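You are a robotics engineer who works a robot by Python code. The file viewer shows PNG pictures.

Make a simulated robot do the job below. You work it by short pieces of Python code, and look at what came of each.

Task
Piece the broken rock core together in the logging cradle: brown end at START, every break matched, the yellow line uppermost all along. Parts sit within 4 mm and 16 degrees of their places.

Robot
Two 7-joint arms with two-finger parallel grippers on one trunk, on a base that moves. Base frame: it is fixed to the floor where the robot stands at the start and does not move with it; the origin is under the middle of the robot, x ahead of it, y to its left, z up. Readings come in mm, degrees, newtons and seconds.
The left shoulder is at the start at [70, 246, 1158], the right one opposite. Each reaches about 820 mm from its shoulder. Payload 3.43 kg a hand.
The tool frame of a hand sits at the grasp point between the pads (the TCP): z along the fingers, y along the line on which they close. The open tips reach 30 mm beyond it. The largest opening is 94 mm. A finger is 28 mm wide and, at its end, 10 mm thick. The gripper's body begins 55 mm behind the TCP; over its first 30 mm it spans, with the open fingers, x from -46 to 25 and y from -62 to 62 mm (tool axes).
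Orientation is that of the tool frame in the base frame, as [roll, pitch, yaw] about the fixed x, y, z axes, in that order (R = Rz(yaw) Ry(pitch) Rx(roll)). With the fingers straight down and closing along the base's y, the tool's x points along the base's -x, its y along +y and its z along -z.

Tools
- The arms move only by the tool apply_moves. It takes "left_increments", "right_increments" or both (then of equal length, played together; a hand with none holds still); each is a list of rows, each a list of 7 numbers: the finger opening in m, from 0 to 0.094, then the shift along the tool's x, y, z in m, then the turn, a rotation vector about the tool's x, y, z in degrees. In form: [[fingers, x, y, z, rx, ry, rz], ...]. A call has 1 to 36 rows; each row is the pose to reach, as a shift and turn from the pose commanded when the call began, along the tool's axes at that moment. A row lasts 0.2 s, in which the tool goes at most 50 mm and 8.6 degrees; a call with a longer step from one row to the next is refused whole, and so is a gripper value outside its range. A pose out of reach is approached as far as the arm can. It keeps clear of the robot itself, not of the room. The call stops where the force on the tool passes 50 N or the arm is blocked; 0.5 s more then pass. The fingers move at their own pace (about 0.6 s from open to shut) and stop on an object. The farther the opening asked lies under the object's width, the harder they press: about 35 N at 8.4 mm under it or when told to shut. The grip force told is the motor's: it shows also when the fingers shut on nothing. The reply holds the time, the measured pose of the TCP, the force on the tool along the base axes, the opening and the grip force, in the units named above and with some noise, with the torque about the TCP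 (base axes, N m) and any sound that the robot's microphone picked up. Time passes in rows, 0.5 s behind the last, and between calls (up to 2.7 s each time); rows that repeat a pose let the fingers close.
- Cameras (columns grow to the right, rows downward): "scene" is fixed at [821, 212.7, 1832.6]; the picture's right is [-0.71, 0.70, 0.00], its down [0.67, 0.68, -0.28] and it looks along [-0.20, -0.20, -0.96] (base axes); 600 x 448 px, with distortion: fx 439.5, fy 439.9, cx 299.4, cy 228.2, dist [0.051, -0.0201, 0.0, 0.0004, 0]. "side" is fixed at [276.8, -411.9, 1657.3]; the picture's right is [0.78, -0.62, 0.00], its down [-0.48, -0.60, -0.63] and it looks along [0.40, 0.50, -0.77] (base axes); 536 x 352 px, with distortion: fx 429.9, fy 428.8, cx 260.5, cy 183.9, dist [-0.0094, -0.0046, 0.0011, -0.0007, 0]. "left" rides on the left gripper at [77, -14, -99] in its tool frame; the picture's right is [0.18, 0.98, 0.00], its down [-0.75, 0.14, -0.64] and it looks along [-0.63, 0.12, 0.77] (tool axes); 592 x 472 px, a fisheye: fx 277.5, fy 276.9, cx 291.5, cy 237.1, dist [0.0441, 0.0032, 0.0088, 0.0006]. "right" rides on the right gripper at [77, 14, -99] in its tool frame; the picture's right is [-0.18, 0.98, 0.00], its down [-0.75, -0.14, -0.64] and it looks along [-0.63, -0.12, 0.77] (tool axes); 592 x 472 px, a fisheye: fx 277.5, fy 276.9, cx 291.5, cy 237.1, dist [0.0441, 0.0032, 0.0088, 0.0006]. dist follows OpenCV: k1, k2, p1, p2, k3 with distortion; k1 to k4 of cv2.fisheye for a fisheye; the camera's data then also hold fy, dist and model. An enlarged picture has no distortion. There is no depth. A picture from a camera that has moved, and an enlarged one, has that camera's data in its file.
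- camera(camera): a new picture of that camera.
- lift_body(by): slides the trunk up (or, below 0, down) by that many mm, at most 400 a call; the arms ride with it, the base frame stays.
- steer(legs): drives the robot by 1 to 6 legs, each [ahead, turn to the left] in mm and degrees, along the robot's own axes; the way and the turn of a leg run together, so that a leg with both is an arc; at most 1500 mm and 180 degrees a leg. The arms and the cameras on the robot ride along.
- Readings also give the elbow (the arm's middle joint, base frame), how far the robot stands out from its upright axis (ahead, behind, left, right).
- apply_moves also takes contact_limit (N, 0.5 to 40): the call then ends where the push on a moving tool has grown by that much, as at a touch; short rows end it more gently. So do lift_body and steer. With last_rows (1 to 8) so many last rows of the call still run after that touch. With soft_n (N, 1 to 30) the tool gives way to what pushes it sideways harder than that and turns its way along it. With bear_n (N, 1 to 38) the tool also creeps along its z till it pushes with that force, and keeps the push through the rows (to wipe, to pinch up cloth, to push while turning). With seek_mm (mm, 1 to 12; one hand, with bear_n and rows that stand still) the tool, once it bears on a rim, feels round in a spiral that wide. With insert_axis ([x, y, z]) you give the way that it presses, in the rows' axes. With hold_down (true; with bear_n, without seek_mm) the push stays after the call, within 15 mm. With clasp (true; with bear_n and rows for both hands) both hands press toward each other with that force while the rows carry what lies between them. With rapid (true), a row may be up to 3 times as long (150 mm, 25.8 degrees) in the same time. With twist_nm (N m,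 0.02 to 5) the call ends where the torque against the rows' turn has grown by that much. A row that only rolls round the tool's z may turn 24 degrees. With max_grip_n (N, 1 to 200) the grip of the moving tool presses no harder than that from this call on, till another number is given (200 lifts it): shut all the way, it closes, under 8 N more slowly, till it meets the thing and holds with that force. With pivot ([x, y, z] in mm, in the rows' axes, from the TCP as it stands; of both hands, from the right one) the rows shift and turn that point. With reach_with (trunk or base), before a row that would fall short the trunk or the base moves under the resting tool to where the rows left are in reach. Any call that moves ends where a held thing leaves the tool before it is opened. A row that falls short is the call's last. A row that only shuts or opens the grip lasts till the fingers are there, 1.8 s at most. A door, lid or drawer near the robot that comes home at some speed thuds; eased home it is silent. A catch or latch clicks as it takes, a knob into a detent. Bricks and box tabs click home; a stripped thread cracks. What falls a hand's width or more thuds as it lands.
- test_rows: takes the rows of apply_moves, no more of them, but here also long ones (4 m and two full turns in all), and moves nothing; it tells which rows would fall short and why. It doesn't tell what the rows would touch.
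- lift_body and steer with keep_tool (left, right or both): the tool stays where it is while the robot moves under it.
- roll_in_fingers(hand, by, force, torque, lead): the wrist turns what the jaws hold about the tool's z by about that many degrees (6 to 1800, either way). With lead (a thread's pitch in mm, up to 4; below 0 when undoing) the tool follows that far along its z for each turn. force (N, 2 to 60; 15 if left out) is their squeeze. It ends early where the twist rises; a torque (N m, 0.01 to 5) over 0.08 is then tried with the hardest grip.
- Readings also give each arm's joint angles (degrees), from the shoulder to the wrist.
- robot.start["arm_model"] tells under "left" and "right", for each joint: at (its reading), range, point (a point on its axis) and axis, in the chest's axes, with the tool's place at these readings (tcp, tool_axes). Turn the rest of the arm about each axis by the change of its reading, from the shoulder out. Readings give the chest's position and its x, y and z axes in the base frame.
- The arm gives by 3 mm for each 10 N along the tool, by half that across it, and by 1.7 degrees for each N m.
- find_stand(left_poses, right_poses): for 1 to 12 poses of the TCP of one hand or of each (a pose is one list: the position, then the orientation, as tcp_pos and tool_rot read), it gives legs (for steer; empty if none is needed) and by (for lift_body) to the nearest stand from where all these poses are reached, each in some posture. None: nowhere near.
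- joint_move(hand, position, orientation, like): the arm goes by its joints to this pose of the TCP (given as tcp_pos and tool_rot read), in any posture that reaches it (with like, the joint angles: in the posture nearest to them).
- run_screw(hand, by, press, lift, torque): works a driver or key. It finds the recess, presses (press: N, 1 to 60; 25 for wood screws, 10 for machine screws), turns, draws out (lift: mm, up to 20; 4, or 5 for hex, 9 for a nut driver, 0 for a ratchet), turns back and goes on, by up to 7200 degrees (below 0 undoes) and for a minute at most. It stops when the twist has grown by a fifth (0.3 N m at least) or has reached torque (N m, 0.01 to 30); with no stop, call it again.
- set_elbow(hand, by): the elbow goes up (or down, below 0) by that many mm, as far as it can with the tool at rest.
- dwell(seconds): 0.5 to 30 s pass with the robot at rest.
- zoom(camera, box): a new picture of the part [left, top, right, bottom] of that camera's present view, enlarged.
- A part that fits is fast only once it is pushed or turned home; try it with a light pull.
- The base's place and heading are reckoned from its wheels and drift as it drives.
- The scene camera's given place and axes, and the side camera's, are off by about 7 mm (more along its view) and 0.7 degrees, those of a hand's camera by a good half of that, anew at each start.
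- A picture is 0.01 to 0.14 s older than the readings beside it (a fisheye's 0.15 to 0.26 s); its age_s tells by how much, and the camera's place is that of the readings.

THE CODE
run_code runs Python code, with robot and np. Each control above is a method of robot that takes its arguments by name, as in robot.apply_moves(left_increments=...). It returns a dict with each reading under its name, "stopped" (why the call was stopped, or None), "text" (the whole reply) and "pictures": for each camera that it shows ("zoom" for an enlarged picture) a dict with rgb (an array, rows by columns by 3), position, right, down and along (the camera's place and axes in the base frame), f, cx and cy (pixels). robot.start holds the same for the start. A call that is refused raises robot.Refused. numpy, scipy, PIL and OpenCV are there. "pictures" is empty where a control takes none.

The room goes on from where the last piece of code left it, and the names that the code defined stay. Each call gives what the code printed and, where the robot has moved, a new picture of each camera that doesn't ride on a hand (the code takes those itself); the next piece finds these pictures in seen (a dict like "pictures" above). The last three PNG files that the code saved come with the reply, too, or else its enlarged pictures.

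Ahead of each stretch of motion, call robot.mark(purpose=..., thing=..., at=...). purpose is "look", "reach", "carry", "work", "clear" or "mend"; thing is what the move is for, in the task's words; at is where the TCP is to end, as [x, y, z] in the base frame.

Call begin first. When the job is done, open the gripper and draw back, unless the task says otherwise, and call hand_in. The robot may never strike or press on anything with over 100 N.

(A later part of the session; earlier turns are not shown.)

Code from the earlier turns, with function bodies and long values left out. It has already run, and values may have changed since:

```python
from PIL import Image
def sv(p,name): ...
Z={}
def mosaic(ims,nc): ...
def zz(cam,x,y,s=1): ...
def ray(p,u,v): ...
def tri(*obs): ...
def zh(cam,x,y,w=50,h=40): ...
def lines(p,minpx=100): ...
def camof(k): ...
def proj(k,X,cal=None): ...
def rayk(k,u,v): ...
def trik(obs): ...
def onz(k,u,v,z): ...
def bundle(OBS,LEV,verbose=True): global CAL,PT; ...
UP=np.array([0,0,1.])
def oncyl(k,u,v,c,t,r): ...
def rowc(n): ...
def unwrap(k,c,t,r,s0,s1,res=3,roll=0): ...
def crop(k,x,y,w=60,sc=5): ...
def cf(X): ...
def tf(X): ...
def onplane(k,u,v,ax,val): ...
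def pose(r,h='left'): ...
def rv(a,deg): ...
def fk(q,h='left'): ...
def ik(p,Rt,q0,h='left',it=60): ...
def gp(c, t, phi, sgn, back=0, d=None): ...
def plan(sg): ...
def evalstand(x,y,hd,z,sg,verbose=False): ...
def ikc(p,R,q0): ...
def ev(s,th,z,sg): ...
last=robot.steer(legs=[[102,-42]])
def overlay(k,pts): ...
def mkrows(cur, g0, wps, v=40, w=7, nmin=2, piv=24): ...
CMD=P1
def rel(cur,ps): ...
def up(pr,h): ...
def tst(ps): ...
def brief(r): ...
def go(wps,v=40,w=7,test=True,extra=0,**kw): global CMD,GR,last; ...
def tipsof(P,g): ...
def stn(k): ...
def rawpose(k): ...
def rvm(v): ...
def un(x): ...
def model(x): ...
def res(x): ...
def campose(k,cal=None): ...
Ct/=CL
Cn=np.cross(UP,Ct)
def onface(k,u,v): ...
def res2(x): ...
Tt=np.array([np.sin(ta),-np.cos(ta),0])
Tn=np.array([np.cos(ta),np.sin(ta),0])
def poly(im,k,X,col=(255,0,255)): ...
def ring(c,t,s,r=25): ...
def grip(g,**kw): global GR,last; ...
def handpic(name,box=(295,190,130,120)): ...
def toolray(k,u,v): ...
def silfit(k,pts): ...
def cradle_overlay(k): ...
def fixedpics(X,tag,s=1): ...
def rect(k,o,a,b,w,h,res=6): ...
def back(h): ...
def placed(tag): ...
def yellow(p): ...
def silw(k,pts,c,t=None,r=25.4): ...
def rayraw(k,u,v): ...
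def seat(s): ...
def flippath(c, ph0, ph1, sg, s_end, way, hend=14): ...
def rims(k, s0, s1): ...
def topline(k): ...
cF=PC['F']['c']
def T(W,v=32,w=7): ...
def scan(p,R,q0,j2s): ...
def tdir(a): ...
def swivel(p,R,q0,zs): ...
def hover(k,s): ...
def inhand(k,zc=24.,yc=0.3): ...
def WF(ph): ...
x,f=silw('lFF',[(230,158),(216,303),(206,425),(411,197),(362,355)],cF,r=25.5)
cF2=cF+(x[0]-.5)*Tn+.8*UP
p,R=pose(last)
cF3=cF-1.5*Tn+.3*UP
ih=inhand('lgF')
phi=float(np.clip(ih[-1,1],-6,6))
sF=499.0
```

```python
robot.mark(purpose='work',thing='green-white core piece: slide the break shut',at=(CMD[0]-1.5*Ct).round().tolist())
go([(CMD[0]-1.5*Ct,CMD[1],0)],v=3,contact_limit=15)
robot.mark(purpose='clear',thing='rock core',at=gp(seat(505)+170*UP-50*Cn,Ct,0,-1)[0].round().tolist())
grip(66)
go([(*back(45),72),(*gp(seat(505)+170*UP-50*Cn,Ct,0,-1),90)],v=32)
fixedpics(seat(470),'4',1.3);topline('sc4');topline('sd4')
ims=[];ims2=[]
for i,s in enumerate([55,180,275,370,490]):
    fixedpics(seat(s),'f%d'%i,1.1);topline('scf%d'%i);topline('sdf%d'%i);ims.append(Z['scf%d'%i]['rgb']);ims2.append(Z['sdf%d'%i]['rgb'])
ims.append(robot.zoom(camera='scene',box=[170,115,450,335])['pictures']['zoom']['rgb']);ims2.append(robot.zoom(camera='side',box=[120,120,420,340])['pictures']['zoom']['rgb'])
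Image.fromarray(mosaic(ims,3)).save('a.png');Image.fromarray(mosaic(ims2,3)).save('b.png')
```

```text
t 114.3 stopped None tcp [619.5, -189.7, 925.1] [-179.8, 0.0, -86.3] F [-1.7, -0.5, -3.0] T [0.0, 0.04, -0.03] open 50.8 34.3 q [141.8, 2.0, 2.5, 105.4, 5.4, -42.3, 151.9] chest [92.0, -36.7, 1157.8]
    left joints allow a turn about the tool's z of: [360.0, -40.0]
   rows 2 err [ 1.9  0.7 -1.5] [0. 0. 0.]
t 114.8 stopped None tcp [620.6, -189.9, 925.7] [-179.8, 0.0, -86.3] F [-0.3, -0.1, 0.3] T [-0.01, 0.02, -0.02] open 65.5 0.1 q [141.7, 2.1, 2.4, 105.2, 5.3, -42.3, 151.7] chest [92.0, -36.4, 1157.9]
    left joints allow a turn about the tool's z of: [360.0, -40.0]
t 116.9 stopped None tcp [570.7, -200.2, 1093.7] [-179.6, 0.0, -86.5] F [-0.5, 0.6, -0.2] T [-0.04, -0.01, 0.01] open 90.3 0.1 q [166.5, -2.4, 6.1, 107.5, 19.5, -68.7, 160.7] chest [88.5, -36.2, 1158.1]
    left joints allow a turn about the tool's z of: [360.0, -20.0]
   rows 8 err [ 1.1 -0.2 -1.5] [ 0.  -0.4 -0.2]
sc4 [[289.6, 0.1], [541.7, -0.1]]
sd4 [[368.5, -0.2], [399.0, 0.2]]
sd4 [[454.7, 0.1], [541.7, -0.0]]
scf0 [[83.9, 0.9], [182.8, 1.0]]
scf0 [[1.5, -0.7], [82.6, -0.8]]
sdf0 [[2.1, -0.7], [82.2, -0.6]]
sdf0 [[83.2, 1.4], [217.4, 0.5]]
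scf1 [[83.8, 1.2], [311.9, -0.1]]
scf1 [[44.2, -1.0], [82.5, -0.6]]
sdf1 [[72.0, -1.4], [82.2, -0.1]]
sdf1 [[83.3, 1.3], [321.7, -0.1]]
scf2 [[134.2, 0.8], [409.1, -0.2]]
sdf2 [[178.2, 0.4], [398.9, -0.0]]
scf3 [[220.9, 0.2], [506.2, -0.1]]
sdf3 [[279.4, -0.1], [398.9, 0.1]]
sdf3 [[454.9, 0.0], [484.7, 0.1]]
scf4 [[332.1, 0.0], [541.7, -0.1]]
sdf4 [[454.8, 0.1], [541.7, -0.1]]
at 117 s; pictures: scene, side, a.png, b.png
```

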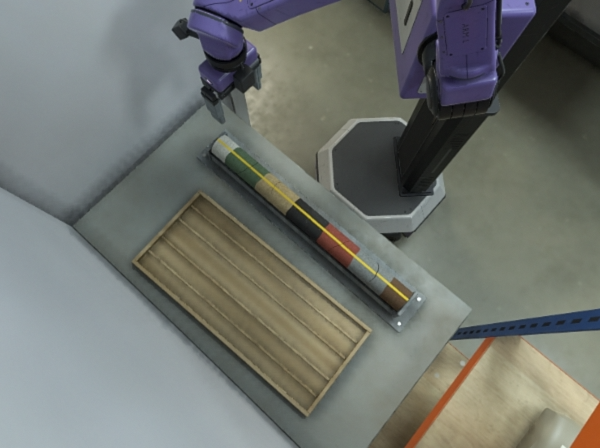

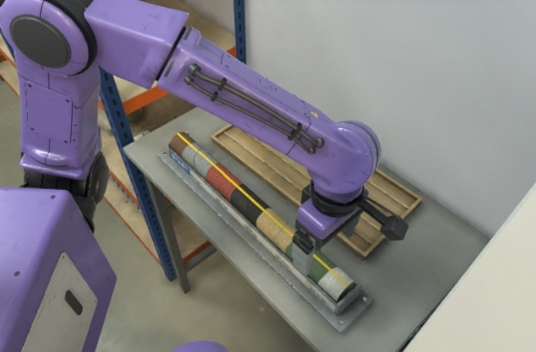

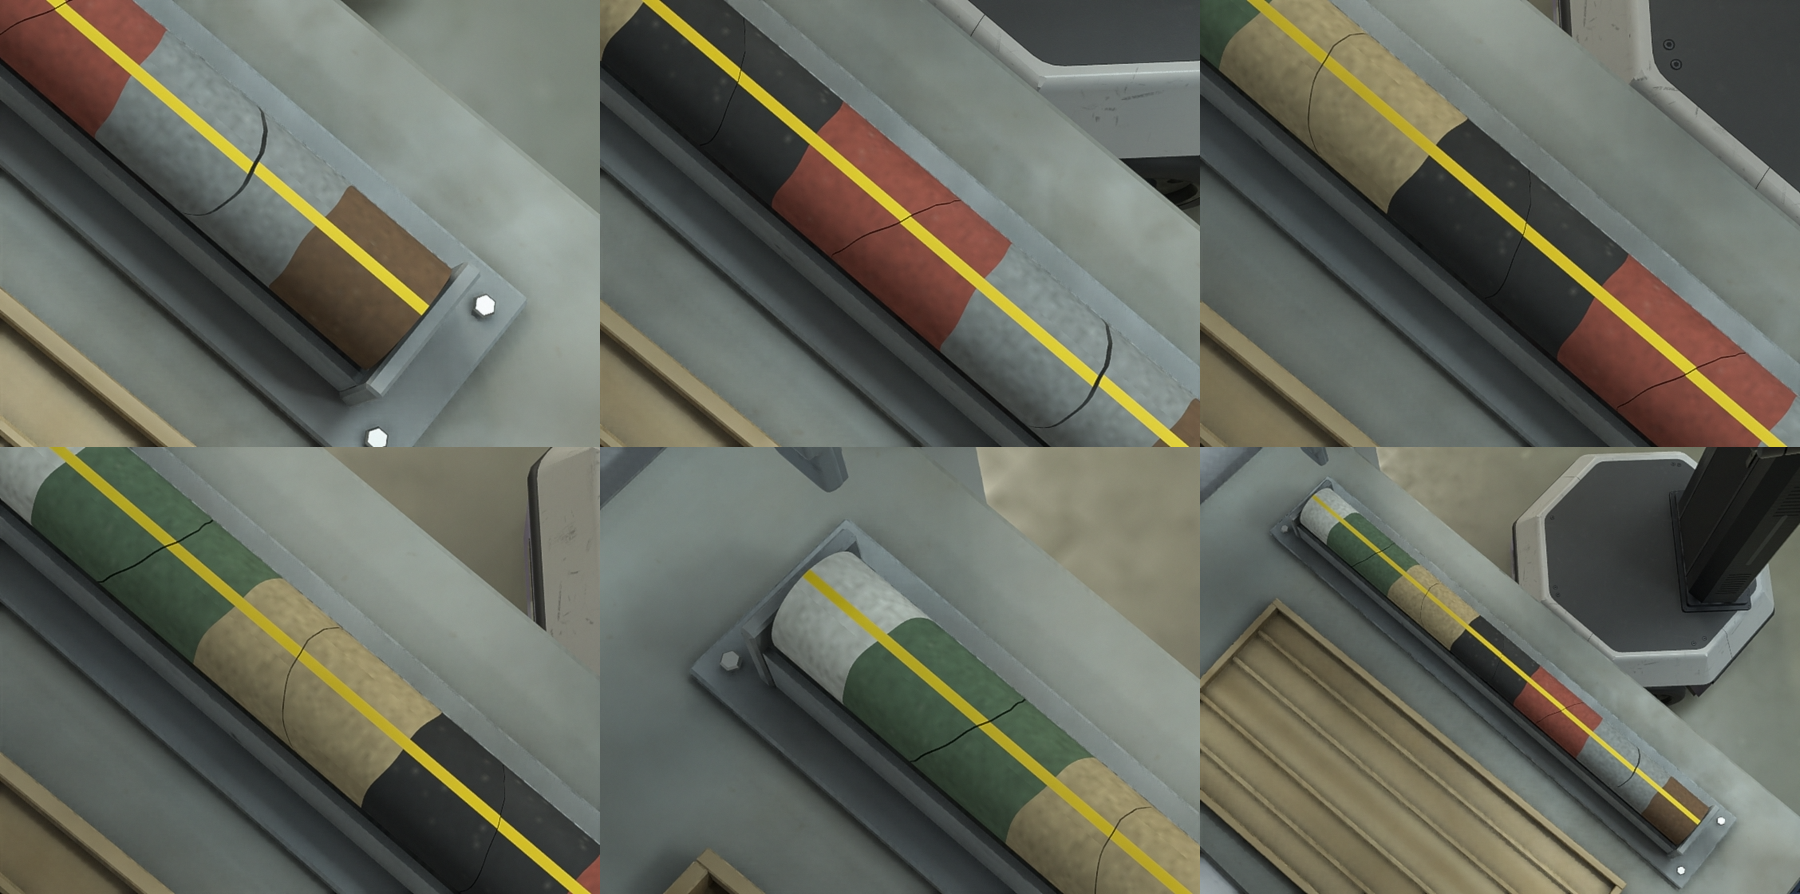

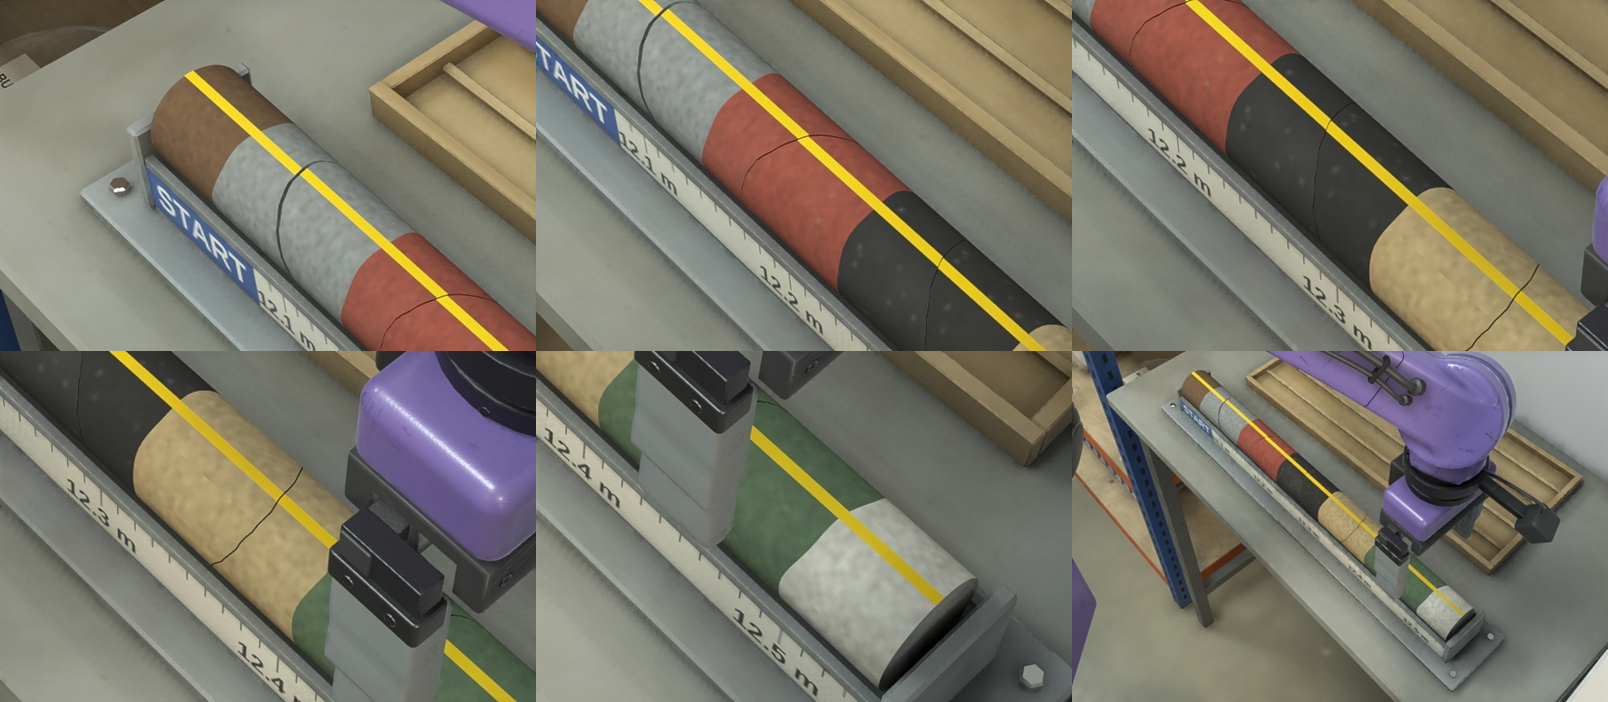

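Request:
hand_in()

```text
Handed in.
```

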